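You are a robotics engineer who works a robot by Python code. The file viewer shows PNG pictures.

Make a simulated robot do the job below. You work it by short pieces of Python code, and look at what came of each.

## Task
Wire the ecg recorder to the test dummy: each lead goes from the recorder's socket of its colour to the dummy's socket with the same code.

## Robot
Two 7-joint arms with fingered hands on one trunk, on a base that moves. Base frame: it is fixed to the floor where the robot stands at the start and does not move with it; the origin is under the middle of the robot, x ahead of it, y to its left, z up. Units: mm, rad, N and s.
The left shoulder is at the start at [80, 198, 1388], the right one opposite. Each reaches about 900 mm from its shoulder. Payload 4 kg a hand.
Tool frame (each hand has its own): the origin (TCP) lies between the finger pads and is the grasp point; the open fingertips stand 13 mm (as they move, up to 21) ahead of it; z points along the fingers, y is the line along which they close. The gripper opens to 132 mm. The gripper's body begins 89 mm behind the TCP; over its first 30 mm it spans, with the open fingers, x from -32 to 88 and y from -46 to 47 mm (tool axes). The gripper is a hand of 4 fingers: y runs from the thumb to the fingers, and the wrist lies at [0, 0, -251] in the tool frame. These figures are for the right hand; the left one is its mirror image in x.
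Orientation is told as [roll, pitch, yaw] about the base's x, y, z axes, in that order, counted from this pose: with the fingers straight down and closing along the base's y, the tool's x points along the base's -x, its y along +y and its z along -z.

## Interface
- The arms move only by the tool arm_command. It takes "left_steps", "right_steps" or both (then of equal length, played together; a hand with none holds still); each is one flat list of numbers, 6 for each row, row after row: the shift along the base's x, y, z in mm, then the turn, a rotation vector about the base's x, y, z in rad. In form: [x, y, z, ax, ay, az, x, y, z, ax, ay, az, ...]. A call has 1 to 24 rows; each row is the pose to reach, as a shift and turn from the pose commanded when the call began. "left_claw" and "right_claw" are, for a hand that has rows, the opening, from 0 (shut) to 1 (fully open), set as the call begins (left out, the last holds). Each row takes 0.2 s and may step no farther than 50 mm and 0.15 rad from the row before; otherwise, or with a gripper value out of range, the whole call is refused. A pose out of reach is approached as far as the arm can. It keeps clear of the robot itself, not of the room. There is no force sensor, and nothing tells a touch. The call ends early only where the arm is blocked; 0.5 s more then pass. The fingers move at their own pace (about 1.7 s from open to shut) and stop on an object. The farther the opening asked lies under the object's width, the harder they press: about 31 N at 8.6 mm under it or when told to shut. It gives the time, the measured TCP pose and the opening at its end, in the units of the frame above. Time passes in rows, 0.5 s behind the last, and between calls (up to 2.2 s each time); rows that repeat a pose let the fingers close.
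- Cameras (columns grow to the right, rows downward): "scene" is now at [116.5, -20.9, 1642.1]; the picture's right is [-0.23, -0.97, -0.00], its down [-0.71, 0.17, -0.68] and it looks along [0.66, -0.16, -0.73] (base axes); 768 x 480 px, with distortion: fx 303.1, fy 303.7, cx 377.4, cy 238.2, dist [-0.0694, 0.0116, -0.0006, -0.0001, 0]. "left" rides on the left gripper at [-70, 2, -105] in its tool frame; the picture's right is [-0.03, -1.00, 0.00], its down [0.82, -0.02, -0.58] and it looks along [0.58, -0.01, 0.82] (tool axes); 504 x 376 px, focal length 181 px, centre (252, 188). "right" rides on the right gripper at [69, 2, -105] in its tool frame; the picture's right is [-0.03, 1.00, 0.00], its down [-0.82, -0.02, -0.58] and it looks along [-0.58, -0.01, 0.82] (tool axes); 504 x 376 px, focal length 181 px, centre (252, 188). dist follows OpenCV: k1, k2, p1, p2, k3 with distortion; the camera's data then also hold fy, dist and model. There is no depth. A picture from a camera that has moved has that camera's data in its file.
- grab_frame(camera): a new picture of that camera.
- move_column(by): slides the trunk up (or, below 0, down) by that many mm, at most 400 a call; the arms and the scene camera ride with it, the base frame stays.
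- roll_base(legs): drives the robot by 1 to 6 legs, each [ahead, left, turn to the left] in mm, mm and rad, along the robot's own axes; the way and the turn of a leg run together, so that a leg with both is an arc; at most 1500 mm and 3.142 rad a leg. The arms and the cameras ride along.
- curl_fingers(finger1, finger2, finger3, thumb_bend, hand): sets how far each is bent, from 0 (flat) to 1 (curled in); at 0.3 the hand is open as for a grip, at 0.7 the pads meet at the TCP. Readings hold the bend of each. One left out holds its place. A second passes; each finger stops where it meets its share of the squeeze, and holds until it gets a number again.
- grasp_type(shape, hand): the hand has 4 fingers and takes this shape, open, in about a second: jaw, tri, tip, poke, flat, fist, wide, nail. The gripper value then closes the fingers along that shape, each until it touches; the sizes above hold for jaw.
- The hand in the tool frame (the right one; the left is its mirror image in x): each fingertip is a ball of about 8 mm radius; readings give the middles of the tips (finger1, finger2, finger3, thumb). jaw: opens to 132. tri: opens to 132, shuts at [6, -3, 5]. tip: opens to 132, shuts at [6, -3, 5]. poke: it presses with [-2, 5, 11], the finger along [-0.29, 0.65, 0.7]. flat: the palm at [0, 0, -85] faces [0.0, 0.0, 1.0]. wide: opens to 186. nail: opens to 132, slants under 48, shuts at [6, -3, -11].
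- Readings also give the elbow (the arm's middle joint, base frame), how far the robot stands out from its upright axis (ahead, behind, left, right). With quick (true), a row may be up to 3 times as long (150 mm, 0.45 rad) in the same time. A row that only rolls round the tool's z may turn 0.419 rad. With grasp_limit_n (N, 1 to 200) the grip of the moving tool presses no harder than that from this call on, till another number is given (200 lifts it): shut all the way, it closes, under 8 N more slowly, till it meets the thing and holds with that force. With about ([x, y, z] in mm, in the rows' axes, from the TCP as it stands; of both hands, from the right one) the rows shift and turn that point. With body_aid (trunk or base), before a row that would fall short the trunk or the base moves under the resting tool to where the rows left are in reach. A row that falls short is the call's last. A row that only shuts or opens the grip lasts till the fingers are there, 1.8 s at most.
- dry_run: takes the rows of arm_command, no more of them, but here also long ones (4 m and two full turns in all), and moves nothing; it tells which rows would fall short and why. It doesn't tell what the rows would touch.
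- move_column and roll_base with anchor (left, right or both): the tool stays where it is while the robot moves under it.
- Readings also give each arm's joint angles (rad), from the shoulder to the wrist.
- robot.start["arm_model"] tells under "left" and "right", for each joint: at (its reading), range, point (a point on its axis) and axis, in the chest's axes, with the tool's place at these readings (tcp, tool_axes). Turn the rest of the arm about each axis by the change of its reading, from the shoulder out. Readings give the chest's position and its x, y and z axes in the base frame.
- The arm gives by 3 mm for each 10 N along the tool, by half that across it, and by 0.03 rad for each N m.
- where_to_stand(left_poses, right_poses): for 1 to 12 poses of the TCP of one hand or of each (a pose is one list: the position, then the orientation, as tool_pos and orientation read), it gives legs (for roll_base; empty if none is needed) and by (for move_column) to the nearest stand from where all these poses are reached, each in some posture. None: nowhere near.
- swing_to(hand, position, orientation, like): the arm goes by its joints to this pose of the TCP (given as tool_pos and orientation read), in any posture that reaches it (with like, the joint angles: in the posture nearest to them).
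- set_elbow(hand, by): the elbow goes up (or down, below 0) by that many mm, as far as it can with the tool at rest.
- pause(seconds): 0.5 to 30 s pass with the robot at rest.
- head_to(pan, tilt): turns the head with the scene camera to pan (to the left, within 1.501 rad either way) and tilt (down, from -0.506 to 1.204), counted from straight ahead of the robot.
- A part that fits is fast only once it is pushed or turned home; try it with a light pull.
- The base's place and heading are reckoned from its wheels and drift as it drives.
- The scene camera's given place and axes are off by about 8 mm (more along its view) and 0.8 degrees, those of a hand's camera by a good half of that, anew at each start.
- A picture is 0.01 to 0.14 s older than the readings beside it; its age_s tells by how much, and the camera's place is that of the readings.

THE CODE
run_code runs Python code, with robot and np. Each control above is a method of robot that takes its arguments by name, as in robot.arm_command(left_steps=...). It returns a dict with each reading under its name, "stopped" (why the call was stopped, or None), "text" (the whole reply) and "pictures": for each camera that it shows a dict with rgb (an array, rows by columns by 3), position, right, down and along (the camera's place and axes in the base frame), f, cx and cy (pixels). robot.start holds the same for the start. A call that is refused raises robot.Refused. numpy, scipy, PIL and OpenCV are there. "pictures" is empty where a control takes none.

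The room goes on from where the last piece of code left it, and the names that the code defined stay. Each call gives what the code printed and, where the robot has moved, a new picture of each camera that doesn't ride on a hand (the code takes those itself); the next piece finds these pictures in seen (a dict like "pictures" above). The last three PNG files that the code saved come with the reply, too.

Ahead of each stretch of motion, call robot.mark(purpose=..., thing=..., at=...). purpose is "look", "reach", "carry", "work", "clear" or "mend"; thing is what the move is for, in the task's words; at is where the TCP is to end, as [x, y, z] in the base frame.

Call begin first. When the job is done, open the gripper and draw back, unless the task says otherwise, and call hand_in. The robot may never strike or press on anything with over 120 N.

Request:
begin()

```text
The code runs in /workdir/runs/start0.
time_s: 0.0
left_tool_pos: [387.5, 37.9, 986.6]
left_orientation: [0.0, 0.001, 0.0]
left_grip_width: 131.9
left_shape: jaw
left_bend: [0.3, 0.3, 0.3, 0.3]
left_fingertips: [[-18.2, 74.1, 5.4], [18.1, 73.8, 5.3], [18.1, -73.4, 5.8], [-18.3, -74.4, 5.0]]
left_joint angles: [-0.482, -0.504, 1.208, 1.323, 1.958, 2.738, -2.272]
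left_elbow: [129.4, 170.0, 1138.4]
right_tool_pos: [377.0, -260.6, 987.9]
right_orientation: [0.0, 0.0, 0.0]
right_grip_width: 131.8
right_shape: jaw
right_bend: [0.3, 0.3, 0.3, 0.3]
right_fingertips: [[18.1, 74.2, 5.3], [-18.0, 73.7, 5.1], [-18.0, -74.3, 5.3], [17.4, -73.6, 5.6]]
right_joint angles: [0.211, -0.67, 1.223, 1.487, 1.92, 2.782, 0.138]
right_elbow: [91.5, -199.8, 1132.1]
trunk travel left (down, up): [-798.0, 42.0]
robot x, y, heading: [-0.9, -1.4, 0.0]
stands out: [482.0, 275.0, 312.0, 344.0]
chest position: [1.5, -0.4, 1388.2]
chest axes: [[1.0, 0.0, -0.0012], [0.0, 1.0, 0.0004], [0.0012, -0.0004, 1.0]]
head pan, tilt: [-0.236, 0.817]
at 0 s; pictures: scene
```

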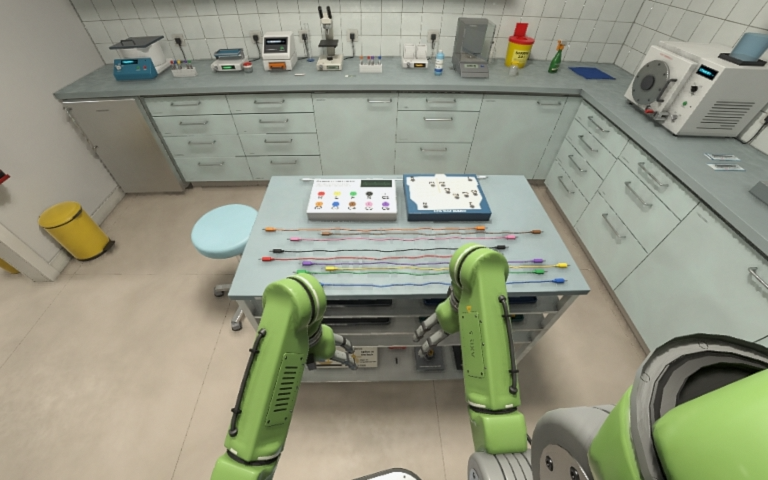

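```python
import numpy as np, cv2, json
from PIL import Image
s=robot.start
for k,v in s.items():
    if k not in('pictures','text'): print(k, v)
p=s['pictures']['scene']
print({k:v for k,v in p.items() if k!='rgb'})
im=Image.fromarray(p['rgb'])
im.crop((220,160,600,320)).resize((1520,640),Image.LANCZOS).save('a.png')
l=robot.grab_frame(camera='left'); r=robot.grab_frame(camera='right')
print(l.keys()); print(l['text'])
Image.fromarray(np.hstack([l['pictures']['left']['rgb'],r['pictures']['right']['rgb']])).save('b.png')
```

```text
stopped None
time_s 0.0
left_tool_pos [387.5, 37.9, 986.6]
left_orientation [0.0, 0.001, 0.0]
left_grip_width 131.9
left_shape jaw
left_bend [0.3, 0.3, 0.3, 0.3]
left_fingertips [[-18.2, 74.1, 5.4], [18.1, 73.8, 5.3], [18.1, -73.4, 5.8], [-18.3, -74.4, 5.0]]
left_joint angles [-0.482, -0.504, 1.208, 1.323, 1.958, 2.738, -2.272]
left_elbow [129.4, 170.0, 1138.4]
right_tool_pos [377.0, -260.6, 987.9]
right_orientation [0.0, 0.0, 0.0]
right_grip_width 131.8
right_shape jaw
right_bend [0.3, 0.3, 0.3, 0.3]
right_fingertips [[18.1, 74.2, 5.3], [-18.0, 73.7, 5.1], [-18.0, -74.3, 5.3], [17.4, -73.6, 5.6]]
right_joint angles [0.211, -0.67, 1.223, 1.487, 1.92, 2.782, 0.138]
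right_elbow [91.5, -199.8, 1132.1]
trunk travel left (down, up) [-798.0, 42.0]
robot x, y, heading [-0.9, -1.4, 0.0]
stands out [482.0, 275.0, 312.0, 344.0]
chest position [1.5, -0.4, 1388.2]
chest axes [[1.0, 0.0, -0.0012], [0.0, 1.0, 0.0004], [0.0012, -0.0004, 1.0]]
head pan, tilt [-0.236, 0.817]
arm_model {'left': {'at': [-0.48154, -0.50457, 1.20777, 1.32366, 1.95843, 2.73895, -2.27242], 'range': [[-1.8675, 1.8675], [-1.15192, 2.16421], [-0.45379, 1.65806], [0.03491, 2.56563], [-2.86234, 2.86234], [-2.86234, 2.86234], [-3.00197, 3.00197]], 'point': [[78.3, 198.2, 100.2], [78.4, 198.1, 0.1], [6.6, 235.7, -147.0], [127.3, 172.6, -251.6], [219.1, 124.6, -240.8], [384.1, 38.4, -149.2], [384.2, 38.3, -219.2]], 'axis': [[-0.0012, 0.0004, 1.0], [-0.4632, -0.8862, -0.0002], [-0.4632, -0.8862, -0.0002], [-0.4632, -0.8862, -0.0002], [-0.7952, 0.4157, -0.4414], [-0.5598, 0.6618, 0.4986], [-0.0017, 0.0009, 1.0]], 'slides': [False, False, False, False, False, False, False], 'tcp': [384.5, 38.2, -400.6], 'tool_axes': [[-1.0, -0.0001, -0.0017], [-0.0001, 1.0, -0.0008], [0.0017, -0.0009, -1.0]]}, 'right': {'at': [0.21066, -0.6709, 1.22435, 1.48632, 1.92004, 2.78136, 0.13858], 'range': [[-1.8675, 1.8675], [-1.15192, 2.16421], [-0.45379, 1.65806], [0.03491, 2.56563], [-2.86234, 2.86234], [-2.86234, 2.86234], [-3.00197, 3.00197]], 'point': [[78.3, -196.9, 100.4], [78.4, -196.9, 0.3], [-23.6, -175.2, -131.4], [92.9, -200.1, -255.2], [194.0, -221.7, -243.0], [374.8, -260.4, -149.0], [374.9, -260.4, -219.0]], 'axis': [[0.0012, -0.0004, -1.0], [-0.2091, -0.9779, 0.0002], [-0.2091, -0.9779, 0.0002], [-0.2091, -0.9779, 0.0002], [0.8718, -0.1864, 0.4531], [0.8585, 0.1194, -0.4988], [0.0017, -0.0004, -1.0]], 'slides': [False, False, False, False, False, False, False], 'tcp': [375.3, -260.5, -400.4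], 'tool_axes': [[-1.0, 0.0001, -0.0017], [0.0001, 1.0, -0.0004], [0.0017, -0.0004, -1.0]]}}
{'position': array([ 116.5,  -20.9, 1642.1]), 'right': array([-2.330e-01, -9.725e-01, -1.000e-04]), 'down': array([-0.7098,  0.1702, -0.6836]), 'along': array([ 0.6648, -0.1592, -0.7299]), 'f': 303.1, 'cx': 377.4, 'cy': 238.2, 'fy': 303.7, 'dist': array([-0.0694,  0.0116, -0.0006, -0.0001,  0.    ]), 'model': 'radial', 'age_s': 0.111}
dict_keys(['stopped', 'text', 'taken', 'pictures'])
taken
at 0 s; pictures: a.png, b.png
```

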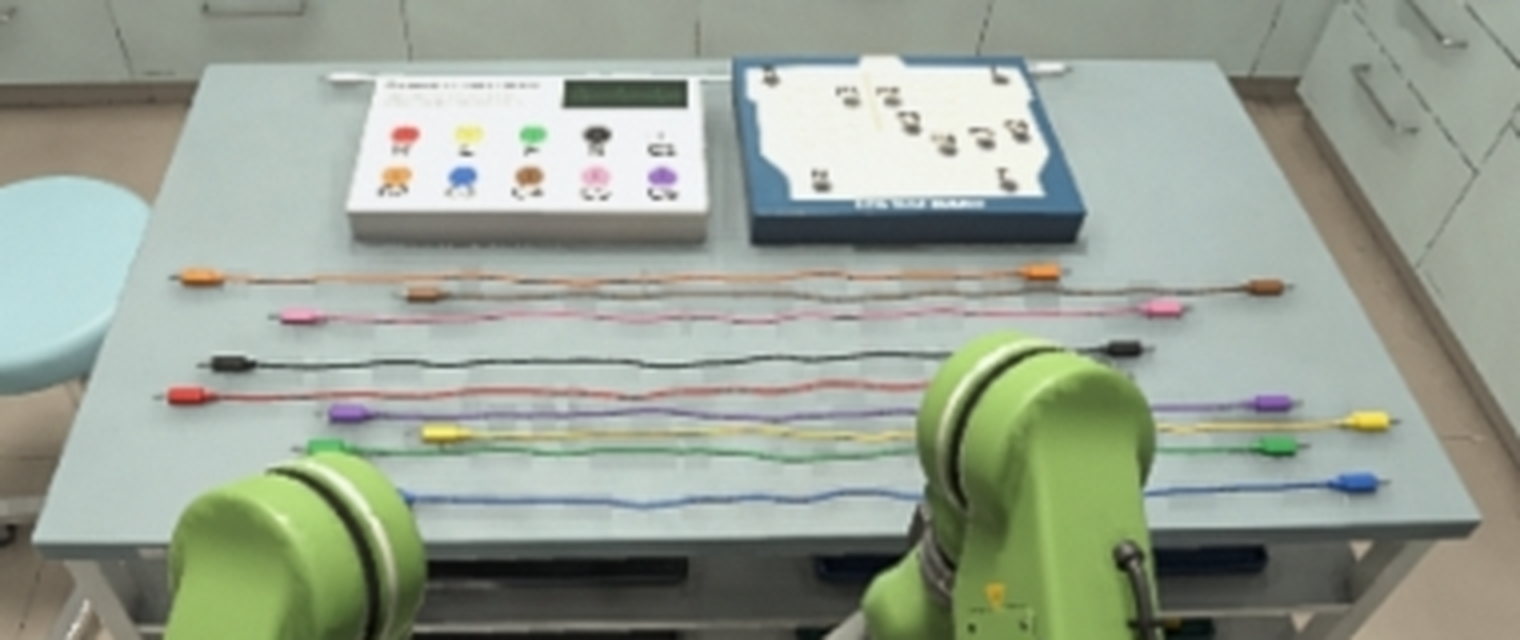

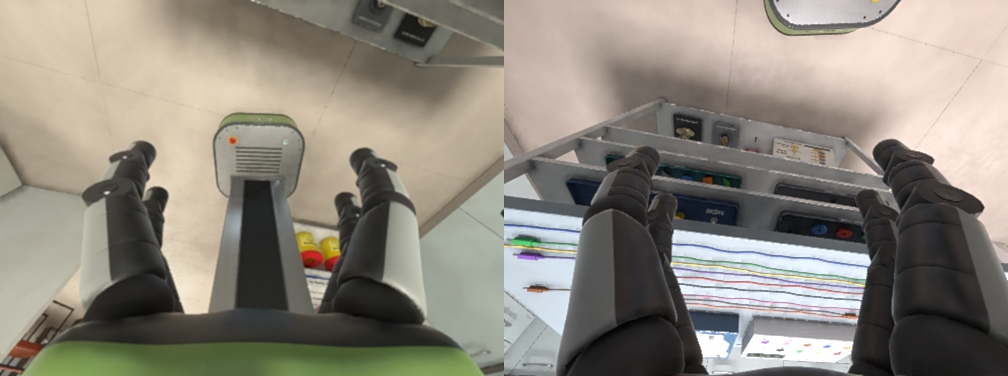

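```python
from scipy.spatial.transform import Rotation as Rot
np.set_printoptions(precision=1,suppress=True,linewidth=160)
def ray(p,u,v):
    if 'dist' in p and p['dist'] is not None:
        K=np.array([[p['f'],0,p['cx']],[0,p.get('fy',p['f']),p['cy']],[0,0,1.]])
        x,y=cv2.undistortPointsIter(np.array([[[u,v]]],float),K,np.array(p['dist'],float),None,None,(3,50,1e-9))[0,0]
    else:
        x=(u-p['cx'])/p['f']; y=(v-p['cy'])/p['f']
    d=x*np.array(p['right'])+y*np.array(p['down'])+np.array(p['along'])
    return np.array(p['position'],float),d/np.linalg.norm(d)
def onz(p,u,v,z):
    o,d=ray(p,u,v); return o+d*(z-o[2])/d[2]
def proj(p,X):
    X=np.atleast_2d(X)-np.array(p['position'])
    c=np.stack([X@np.array(p['right']),X@np.array(p['down']),X@np.array(p['along'])],1)
    x=c[:,0]/c[:,2]; y=c[:,1]/c[:,2]
    if 'dist' in p and p['dist'] is not None:
        k1,k2,p1,p2,k3=p['dist']; r2=x*x+y*y; k=1+k1*r2+k2*r2**2+k3*r2**3
        x,y=x*k+2*p1*x*y+p2*(r2+2*x*x), y*k+p1*(r2+2*y*y)+2*p2*x*y
    return np.stack([p['cx']+p['f']*x,p['cy']+p.get('fy',p['f'])*y],1)
def tri(obs):
    A=np.zeros((3,3));b=np.zeros(3)
    rs=[ray(*o) for o in obs]
    for o,d in rs:
        M=np.eye(3)-np.outer(d,d);A+=M;b+=M@o
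    X=np.linalg.solve(A,b)
    return X,[round(float(np.linalg.norm(np.cross(X-o,d))),1) for o,d in rs]
def crop(p,box,k,name=None,grid=0):
    rgb=p['rgb'] if isinstance(p,dict) else p
    im=Image.fromarray(rgb).crop(box); im=im.resize((im.width*k,im.height*k),Image.BICUBIC)
    a=np.array(im)
    if grid:
        for u in range((box[0]//grid+1)*grid,box[2],grid):
            x=int((u-box[0]+.5)*k); cv2.line(a,(x,0),(x,8),(255,0,0),1); cv2.putText(a,str(u),(x-12,20),0,0.4,(255,0,0),1)
        for v in range((box[1]//grid+1)*grid,box[3],grid):
            y=int((v-box[1]+.5)*k); cv2.line(a,(0,y),(8,y),(255,0,0),1); cv2.putText(a,str(v),(10,y+4),0,0.4,(255,0,0),1)
    if name: Image.fromarray(a).save(name)
    return a
S0=p; R0=r['pictures']['right']; L0=l['pictures']['left']
print({k:v for k,v in R0.items() if k!='rgb'})
crop(R0,(0,190,420,376),4,'a.png',20)
crop(S0,(295,165,505,230),8,'b.png',10)
crop(R0,(140,90,380,200),6,'c.png',20)
```

```text
{'position': array([ 307.8, -259.6, 1091.1]), 'right': array([0., 1., 0.]), 'down': array([ 0.8, -0. ,  0.6]), 'along': array([ 0.6, -0. , -0.8]), 'f': 181.0, 'cx': 252.0, 'cy': 188.0, 'age_s': 0.097}
at 0 s; pictures: a.png, b.png, c.png
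```

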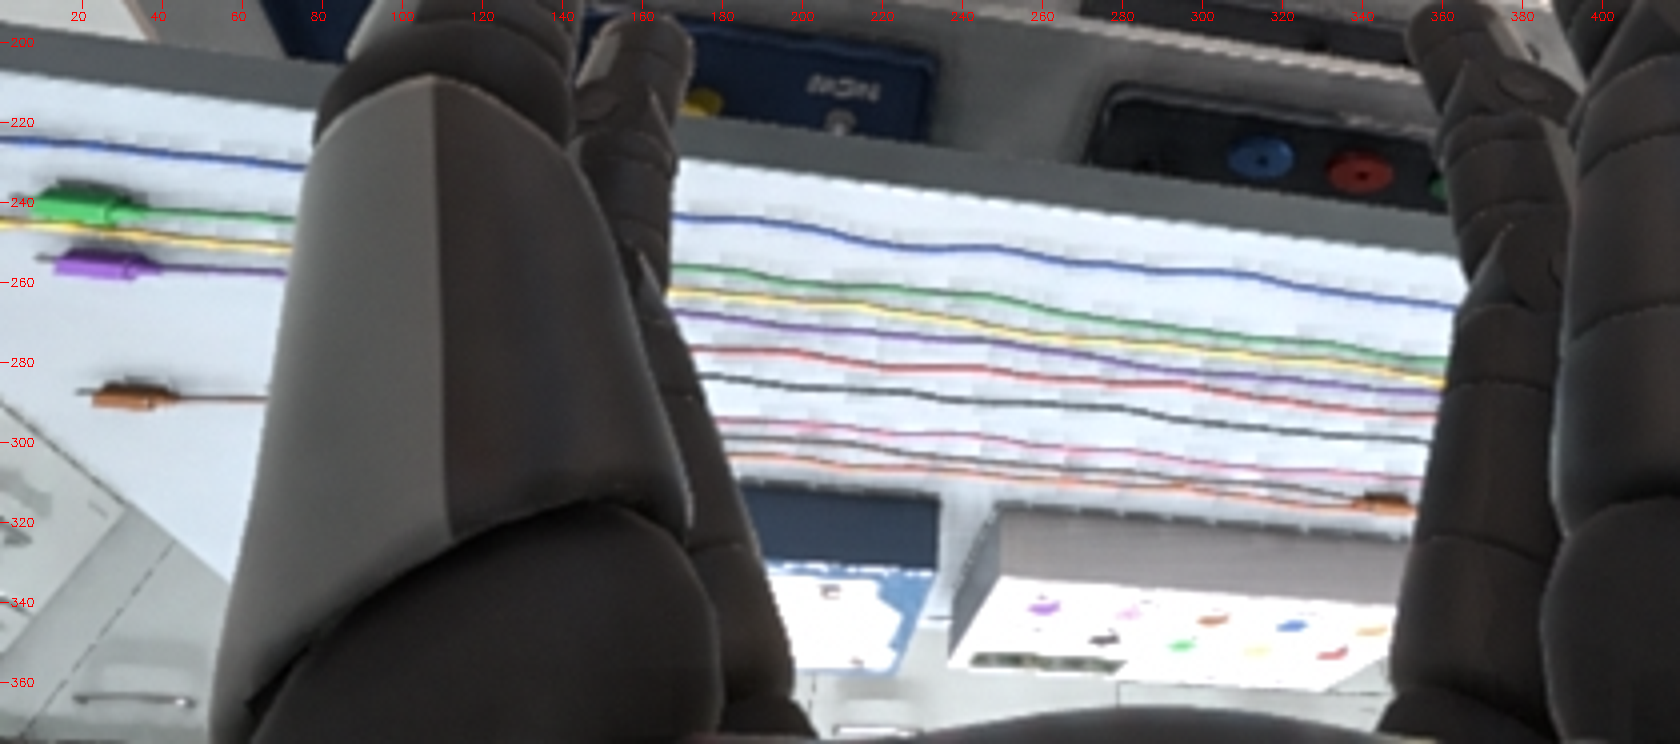

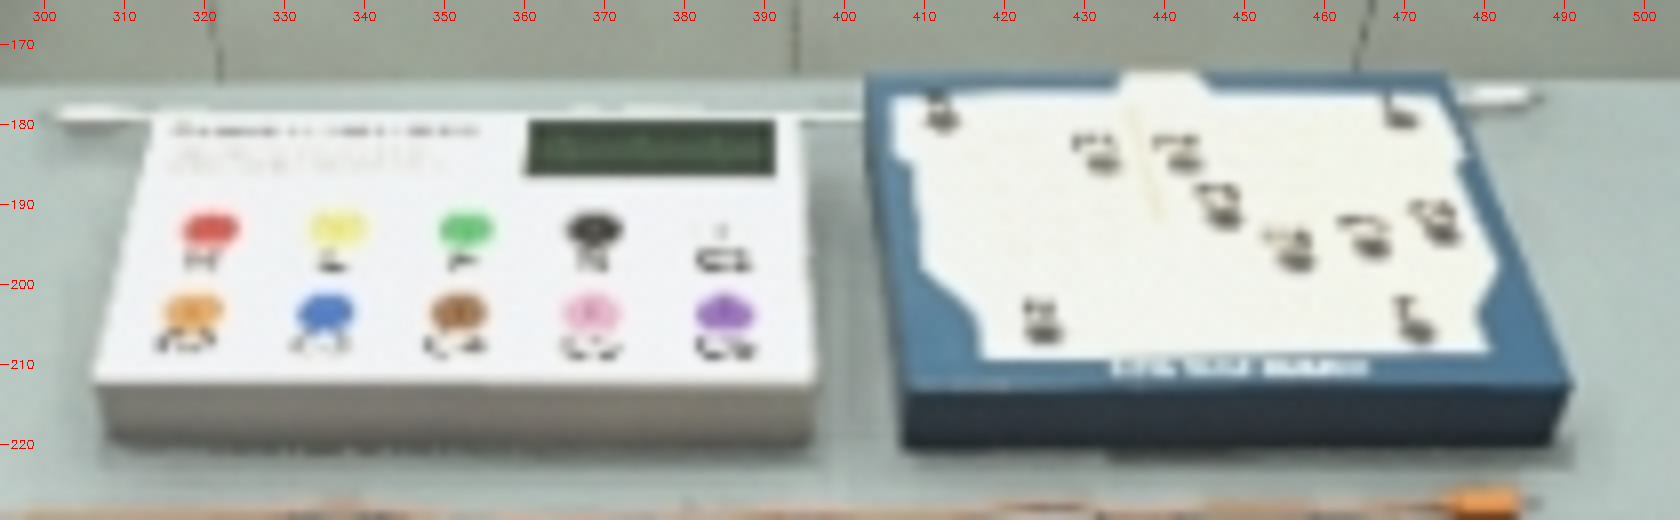

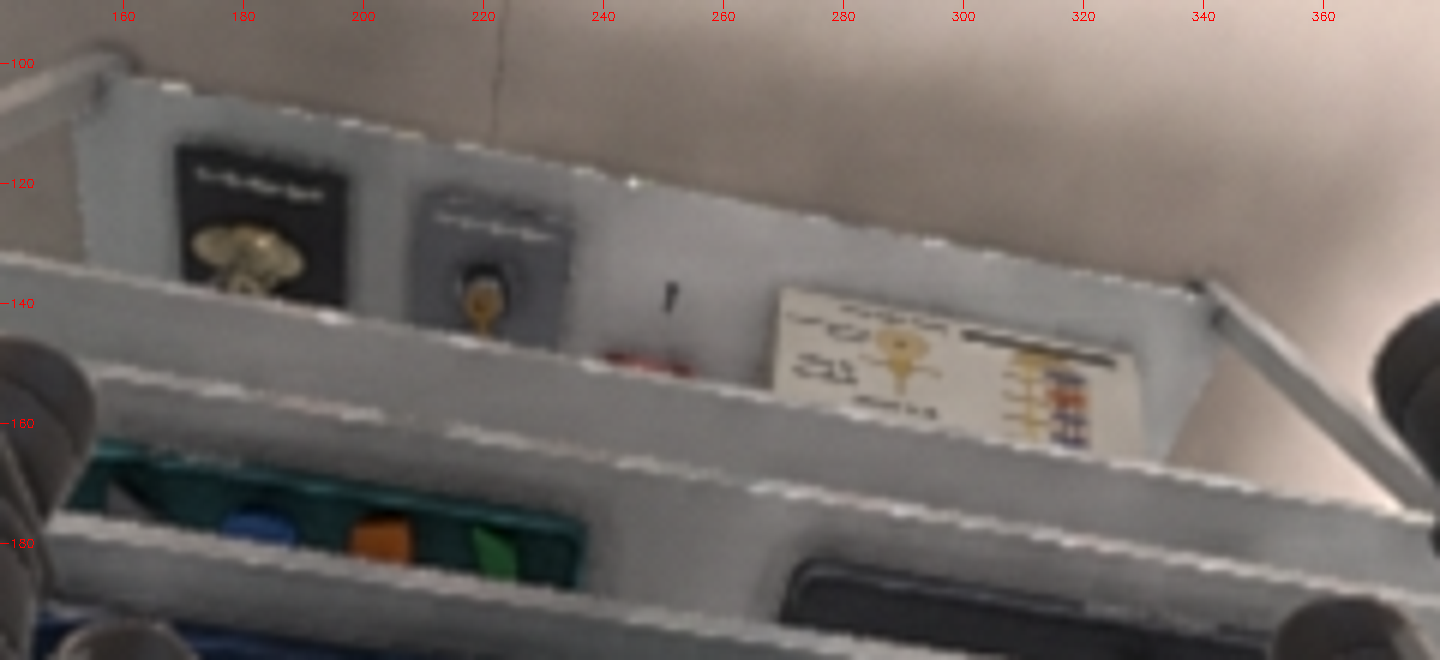

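```python
def sc(x,y): return (220+x/4-0.5+0.125,160+y/4-0.5+0.125)
pairs={'greenR':(sc(1277,446),(18,241)),'purpleR':(sc(1272,403),(23.5,255.5)),'brownR':(sc(1266,288),(31.5,288.3)),'brownL':(sc(421,294),(344,315)),
'sockpurple':((385,203.6),(260,341.3)),'sockblue':((335.2,203.4),(322.3,345.7)),'sockbrown':((351.7,203.5),(302.5,344.2)),'sockred':((320.6,193.1),(332.5,353)),'sockblack':((368.6,193.1),(275,349)),
'recFRtop':((396.3,212),(249,333.5)),'recFRbot':((395.6,220),(249,316)),'dumFLtop':((407.5,213),(234,332)),'dumFLbot':((407.3,220.5),(234,313))}
for k,(a,b) in pairs.items():
    print(k,*tri([(S0,*a),(R0,*b)]))
```

```text
greenR [ 533.6 -633.4  906. ] [2.7, 2.7]
purpleR [ 572.9 -655.8  904.7] [2.9, 2.9]
brownR [ 688.8 -728.9  902.3] [3.7, 3.7]
brownL [878.2 -18.7 885.2] [6.6, 6.6]
sockpurple [ 930.2 -249.   927.9] [5.5, 5.5]
sockblue [975.7 -72.4 927.2] [5.0, 5.0]
sockbrown [ 960.2 -130.8  927.4] [4.9, 4.9]
sockred [1048.4  -26.9  927.2] [5.1, 5.1]
sockblack [1005.6 -204.6  926.5] [5.7, 5.7]
recFRtop [ 879.6 -277.2  925.2] [5.4, 5.4]
recFRbot [ 881.1 -277.3  885.4] [5.9, 5.9]
dumFLtop [ 863.6 -314.   926.5] [5.6, 5.6]
dumFLbot [ 871.5 -318.6  881.8] [5.2, 5.2]
at 0 s; pictures: none, as the robot has not moved
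```

```python
zt=888
cor={'FL':sc(35,543),'FR':sc(1478,520),'BL':sc(207,66),'BR':sc(1215,61)}
C={k:onz(S0,*v,zt) for k,v in cor.items()}
print(C)
e=C['FL']-C['FR']; print(np.arctan2(-e[0],e[1]),np.linalg.norm(e)); e=C['BL']-C['BR']; print(np.arctan2(-e[0],e[1]),np.linalg.norm(e))
th=-0.25
def tt(X):
    c,s_=np.cos(th),np.sin(th); return np.array([c*X[0]+s_*X[1],-s_*X[0]+c*X[1],X[2]])
for k in C: print(k,tt(C[k]))
pl={'orange':((200,277),(1042,271)),'brown':((421,294),(1266,288)),'pink':((300,317),(1165,309)),'black':((230,364),(1125,348)),'red':((186,396),None),'purple':((347,414),(1272,403)),'yellow':((440,434),(1370,421)),'green':((326,447),(1277,446)),'blue':(None,(1357,483)),'white':((345,77),(1048,69))}
for k,v in pl.items(): print(k,[tt(onz(S0,*sc(*a),zt+7)) if a else None for a in v])
for k,a in {'red':(320.6,193.1),'C1':(384.5,193.3),'orange':(318.5,203.3),'purple':(385,203.6),'R':(412,179.5),'L':(469.5,179.5),'N':(425,206),'F':(471.5,206),'C1d':(432,184.7),'C2':(442.5,184.7),'C3':(447.5,191.5),'C4':(456.5,197),'C5':(466,195.5),'C6':(474.6,193.7)}.items(): print(k,tt(onz(S0,*a,930)))
crop(S0,(255,222,335,282),14,'a.png',10)
crop(S0,(470,222,580,292),12,'b.png',10)
```

```text
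{'FL': array([681.5, 295.2, 888. ]), 'FR': array([ 445.8, -760.2,  888. ]), 'BL': array([1261.5,  170.7,  888. ]), 'BR': array([1020.6, -888.3,  888. ])}
-0.21974784554185098 1081.3858112693738
-0.22369449404830724 1086.0971473767665
FL [587.3 454.6 888. ]
FR [ 620.  -626.3  888. ]
BL [1180.1  477.5  888. ]
BR [1208.7 -608.2  888. ]
orange [array([856.7, 397.8, 895. ]), array([ 875., -342.,  895.])]
brown [array([838.8, 199.9, 895. ]), array([ 857.2, -538.2,  895. ])]
pink [array([810.4, 299.3, 895. ]), array([ 830.5, -439.6,  895. ])]
black [array([757.1, 346.7, 895. ]), array([ 785.3, -392.5,  895. ])]
red [array([722.8, 374.4, 895. ]), None]
purple [array([707. , 241.1, 895. ]), array([ 727.4, -498.3,  895. ])]
yellow [array([688.7, 165.2, 895. ]), array([ 709.5, -573.2,  895. ])]
green [array([674.5, 251.7, 895. ]), array([ 684.3, -487.4,  895. ])]
blue [None, array([ 649.2, -538.5,  895. ])]
white [array([1151. ,  321.9,  895. ]), array([1177.8, -415.5,  895. ])]
red [1013.3  235.2  930. ]
C1 [1015.    -4.6  930. ]
orange [954.5 234.3 930. ]
purple [955.9  -6.3 930. ]
R [1103.6 -113.3  930. ]
L [1109.  -342.6  930. ]
N [ 945.1 -149.7  930. ]
F [ 948.4 -318.1  930. ]
C1d [1071.3 -188.8  930. ]
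C2 [1072.3 -229.7  930. ]
C3 [1030.3 -243.1  930. ]
C4 [ 998.3 -272.   930. ]
C5 [1007.9 -309.3  930. ]
C6 [1019.4 -344.2  930. ]
at 0 s; pictures: a.png, b.png
```

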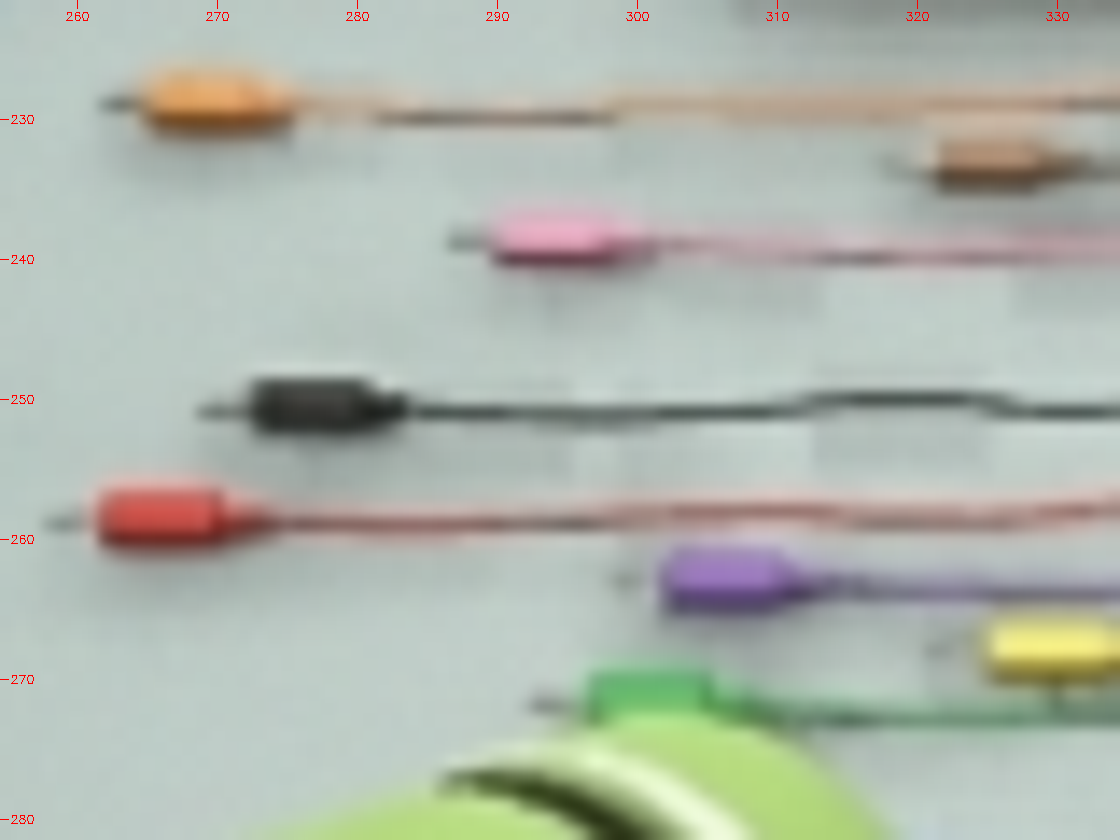

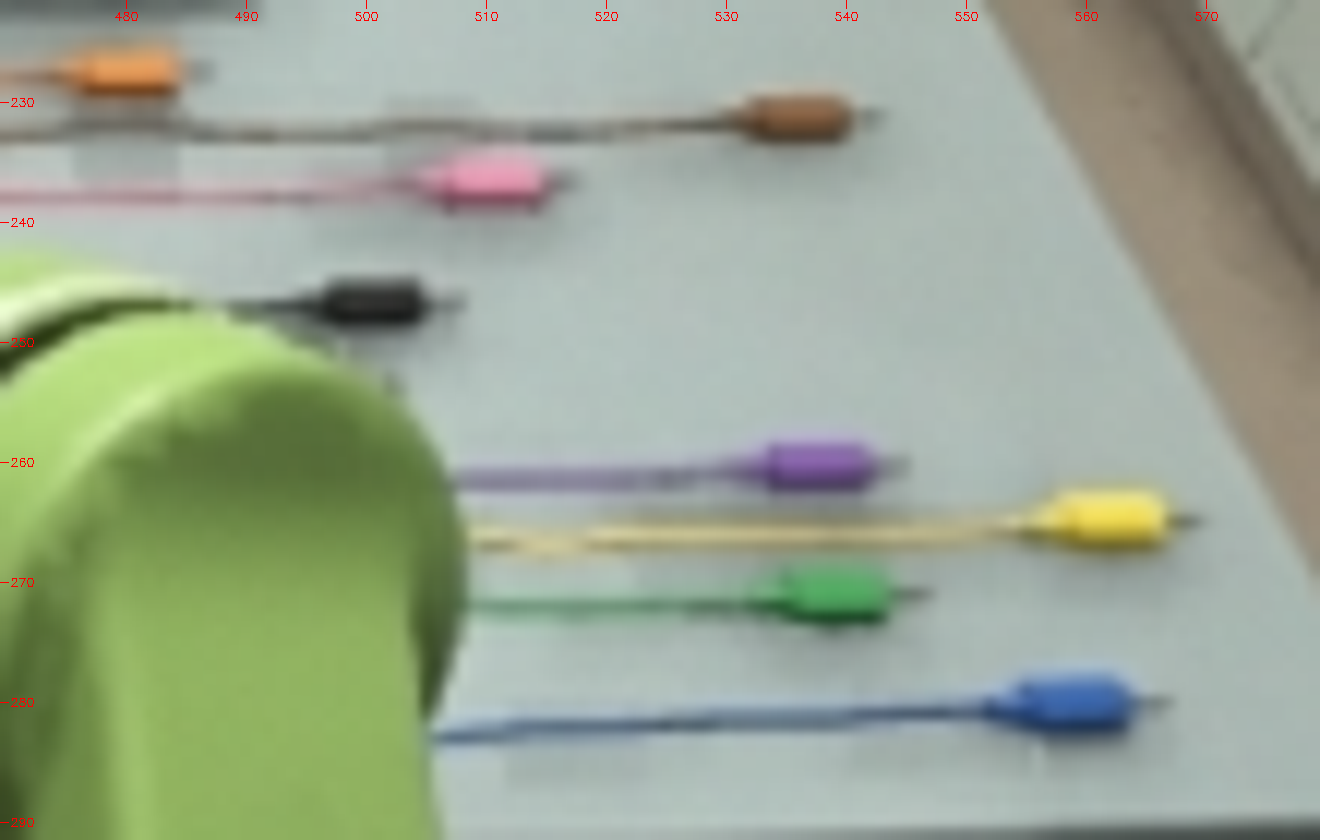

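```python
AM=robot.start['arm_model']
class Arm:
    def __init__(s,m):
        s.q0=np.array(m['at']); s.rng=np.array(m['range']); s.P=np.array(m['point']); s.A=np.array(m['axis']); s.A/=np.linalg.norm(s.A,axis=1)[:,None]
        s.t=np.array(m['tcp']); s.R=np.array(m['tool_axes']).T
        u,_,vt=np.linalg.svd(s.R); s.R=u@vt
        s.K=[np.array([[0,-a[2],a[1]],[a[2],0,-a[0]],[-a[1],a[0],0]]) for a in s.A]; s.K2=[k@k for k in s.K]
    def fk(s,q,full=False):
        R=np.eye(3);t=np.zeros(3);Ps=[];As=[]
        for i in range(7):
            Ps.append(R@s.P[i]+t);As.append(R@s.A[i])
            d=q[i]-s.q0[i]; Ri=np.eye(3)+np.sin(d)*s.K[i]+(1-np.cos(d))*s.K2[i]
            t=t+R@(s.P[i]-Ri@s.P[i]); R=R@Ri
        if full: return R@s.t+t,R@s.R,np.array(Ps),np.array(As)
        return R@s.t+t,R@s.R
    def ik(s,p,Rt,q,it=60,margin=0.03):
        q=np.array(q,float); lo=s.rng[:,0]+margin; hi=s.rng[:,1]-margin
        for k in range(it):
            t,R,Ps,As=s.fk(q,True)
            e=np.r_[(p-t)/300,Rot.from_matrix(Rt@R.T).as_rotvec()]
            if np.linalg.norm(e)<1e-3: break
            J=np.vstack([np.cross(As,t-Ps).T/300,As.T])
            free=np.ones(7,bool)
            for _ in range(3):
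                Jf=J*free
                dq=Jf.T@np.linalg.solve(Jf@Jf.T+2e-3*np.eye(6),e)
                bad=((q<=lo+1e-9)&(dq<0))|((q>=hi-1e-9)&(dq>0))
                if not (bad&free).any(): break
                free&=~bad
            m=np.abs(dq).max()
            if m>0.35: dq*=0.35/m
            q=np.clip(q+dq,lo,hi)
        t,R=s.fk(q)
        return q,np.linalg.norm(p-t),np.linalg.norm(Rot.from_matrix(Rt@R.T).as_rotvec())
ARM={h:Arm(AM[h]) for h in('left','right')}
for h in ARM:
    P=ARM[h].P
    print(h,[round(float(np.linalg.norm(P[i+1]-P[i])),1) for i in range(6)], np.linalg.norm(P[5]-P[3]))
crop(S0,(330,440,440,480),10,'a.png',10)
crop(R0,(240,0,420,50),8,'b.png',10)
crop(L0,(190,100,330,220),8,'c.png',10)
```

```text
left [100.1, 168.0, 171.7, 104.2, 207.5, 70.0] 307.31358577192776
right [100.1, 168.0, 171.8, 104.1, 207.4, 70.0] 307.21676386551565
at 0 s; pictures: a.png, b.png, c.png
```

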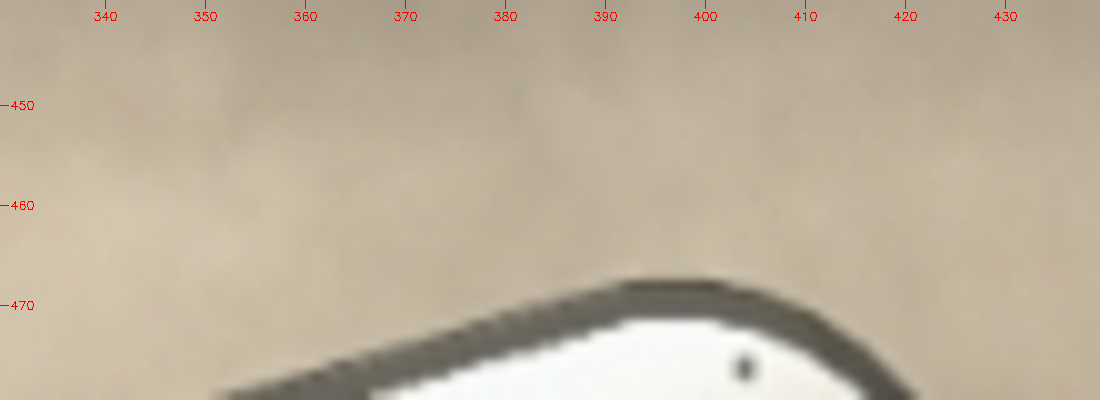

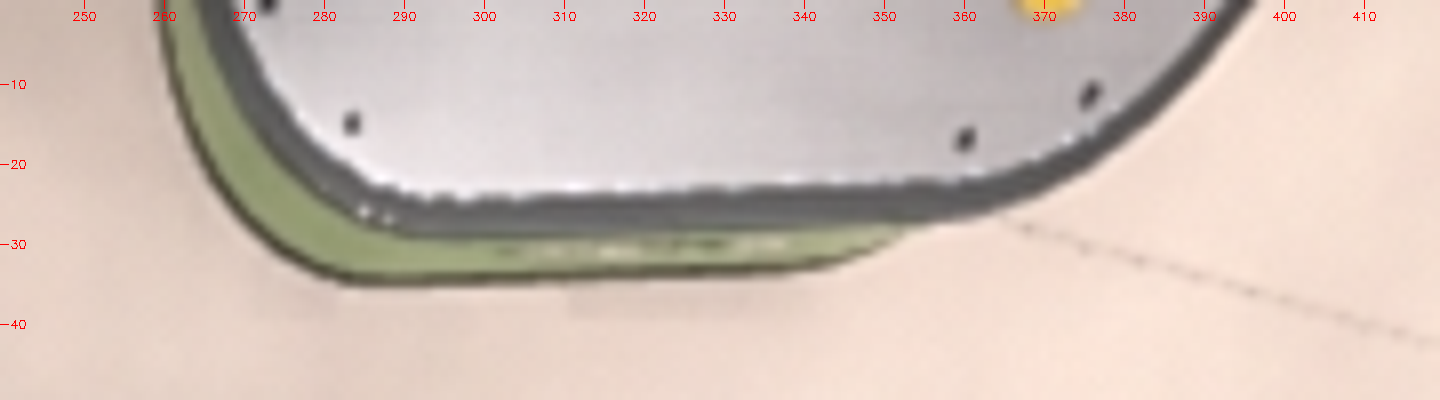

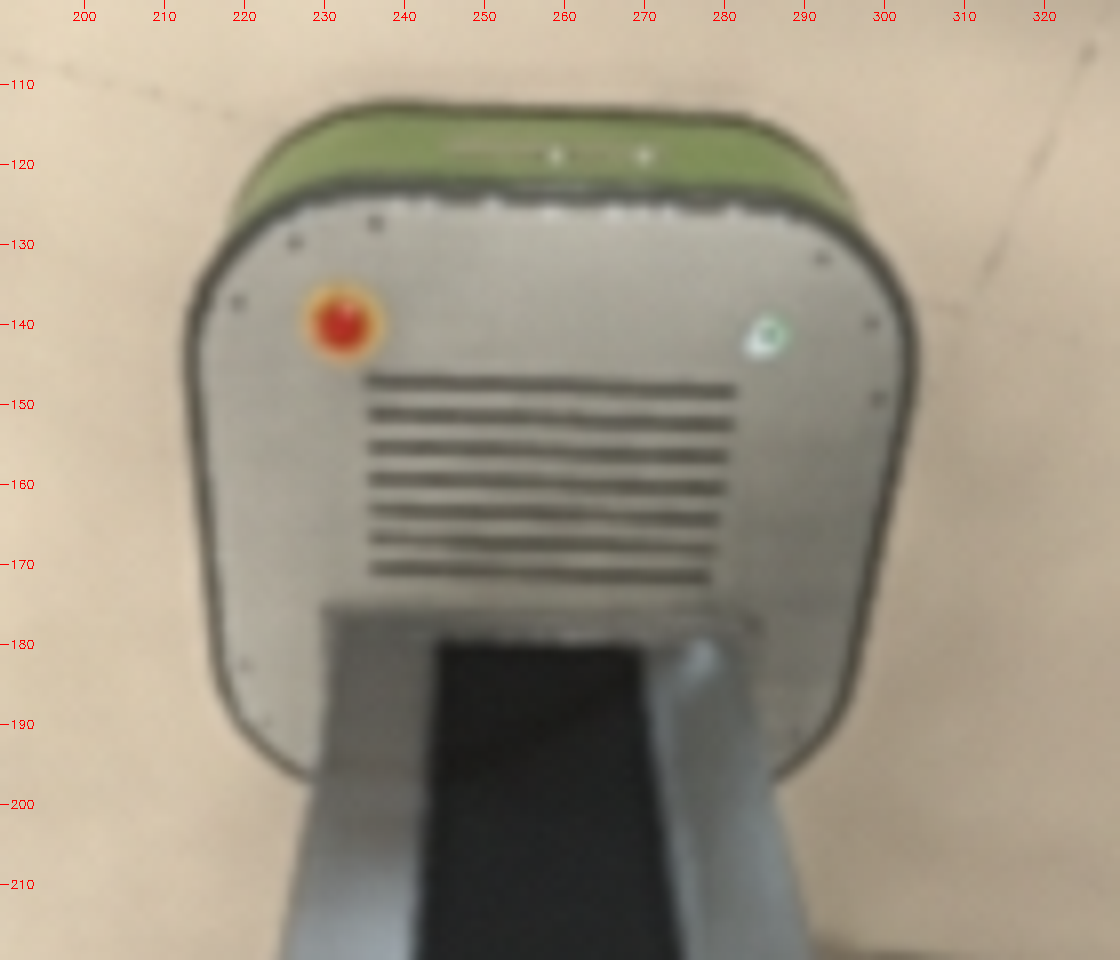

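```python
print(tri([(L0,292.2,131.8),(R0,283.5,14.8),(S0,404,476.3)]))
print(onz(L0,258,112.5,20),onz(R0,310,35,20),onz(L0,258,121.5,200),onz(R0,310,29,200))
print('table legs/shelf', onz(R0,158,101,100),onz(R0,340,138,100), onz(R0,158,101,0),onz(R0,340,138,0))
th=-0.222
for k in C: print(k,tt(C[k]))
PL={k:[tt(onz(S0,*sc(*a),zt+7)) if a else None for a in v] for k,v in pl.items()}
for k in PL: print(k,PL[k])
sk={'red':(320.6,193.1),'yellow':(336.7,193.1),'green':(352.7,193.1),'black':(368.6,193.1),'white':(384.5,193.3),'orange':(318.5,203.3),'blue':(335.2,203.4),'brown':(351.7,203.5),'pink':(368.4,203.6),'purple':(385,203.6),'R':(412,179.5),'L':(469.5,179.5),'N':(425,206),'F':(471.5,206),'C1':(432,184.7),'C2':(442.5,184.7),'C3':(447.5,191.5),'C4':(456.5,197),'C5':(466,195.5),'C6':(474.6,193.7)}
SK={k:tt(onz(S0,*a,930)) for k,a in sk.items()}
for k in SK: print(k,SK[k])
```

```text
(array([ 185.3, -147.4,  251.6]), [8.1, 1.3, 9.3])
[216.5  -0.8  20. ] [221.7   7.1  20. ] [216.1   4.  200. ] [219.  -40.4 200. ]
table legs/shelf [ 462.5 -732.9  100. ] [677.7 225.9 100. ] [ 478.1 -780.7    0. ] [715.  274.9   0. ]
FL [599.8 438.  888. ]
FR [ 602.2 -643.4  888. ]
BL [1193.   444.3  888. ]
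BR [1191.1 -641.8  888. ]
orange [array([867.5, 373.6, 895. ]), array([ 865.1, -366.4,  895. ])]
brown [array([844.1, 176.4, 895. ]), array([ 841.8, -562. ,  895. ])]
pink [array([818.4, 276.5, 895. ]), array([ 817.9, -462.6,  895. ])]
black [array([766.5, 325.4, 895. ]), array([ 774. , -414.4,  895. ])]
red [array([733., 354., 895.]), None]
purple [array([713.5, 221.2, 895. ]), array([ 713.2, -518.4,  895. ])]
yellow [array([693. , 145.8, 895. ]), array([ 693.2, -592.8,  895. ])]
green [array([681.3, 232.8, 895. ]), array([ 670.4, -506.3,  895. ])]
blue [None, array([ 633.9, -556.5,  895. ])]
white [array([1159.6,  289.5,  895. ]), array([1165.7, -448.4,  895. ])]
red [1019.4  206.8  930. ]
yellow [1018.3  146.1  930. ]
green [1017.3   86.   930. ]
black [1016.5   26.5  930. ]
white [1014.5  -33.   930. ]
orange [960.7 207.5 930. ]
blue [959.1 146.8 930. ]
brown [957.6  87.1 930. ]
pink [956.2  26.8 930. ]
purple [955.4 -33.1 930. ]
R [1100.  -144.1  930. ]
L [1099.  -373.5  930. ]
N [ 940.6 -176.1  930. ]
F [ 939.1 -344.5  930. ]
C1 [1065.6 -218.7  930. ]
C2 [1065.4 -259.7  930. ]
C3 [1023.1 -271.8  930. ]
C4 [ 990.2 -299.8  930. ]
C5 [ 998.8 -337.4  930. ]
C6 [1009.4 -372.6  930. ]
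at 0 s; pictures: none, as the robot has not moved
```

```python
crop(S0,(170,70,700,420),3,'a.png',20)
# rectified floor and counter-height views
def rect(p,z,xr,yr,k,T=None):
    xs=np.arange(xr[1],xr[0],-1/k); ys=np.arange(yr[1],yr[0],-1/k)
    X,Y=np.meshgrid(xs,ys,indexing='ij')
    P=np.stack([X.ravel(),Y.ravel(),np.full(X.size,z)],1)
    if T is not None: P=T(P)
    uv=proj(p,P).astype(np.float32).reshape(X.shape+(2,))
    return cv2.remap(p['rgb'],uv[...,0],uv[...,1],cv2.INTER_CUBIC)
def itt(P):
    c,s_=np.cos(th),np.sin(th); P=np.atleast_2d(P); return np.stack([c*P[:,0]-s_*P[:,1],s_*P[:,0]+c*P[:,1],P[:,2]],1)
def grid(a,xr,yr,k,st):
    a=a.copy()
    for x in range(int(np.ceil(xr[0]/st))*st,int(xr[1]),st):
        v=int(round((xr[1]-x)*k)); cv2.line(a,(0,v),(12,v),(255,0,0),1); cv2.putText(a,str(x),(14,v+4),0,0.4,(255,0,0),1)
    for y in range(int(np.ceil(yr[0]/st))*st,int(yr[1]),st):
        u=int(round((yr[1]-y)*k)); cv2.line(a,(u,0),(u,12),(255,0,0),1); cv2.putText(a,str(y),(u-14,24),0,0.4,(255,0,0),1)
    return a
xr=(0,3200);yr=(-2200,2200)
Image.fromarray(grid(rect(S0,0,xr,yr,0.3,itt),xr,yr,0.3,200)).save('b.png')
Image.fromarray(grid(rect(S0,890,xr,yr,0.3,itt),xr,yr,0.3,200)).save('c.png')
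```

```text
at 0 s; pictures: a.png, b.png, c.png
```

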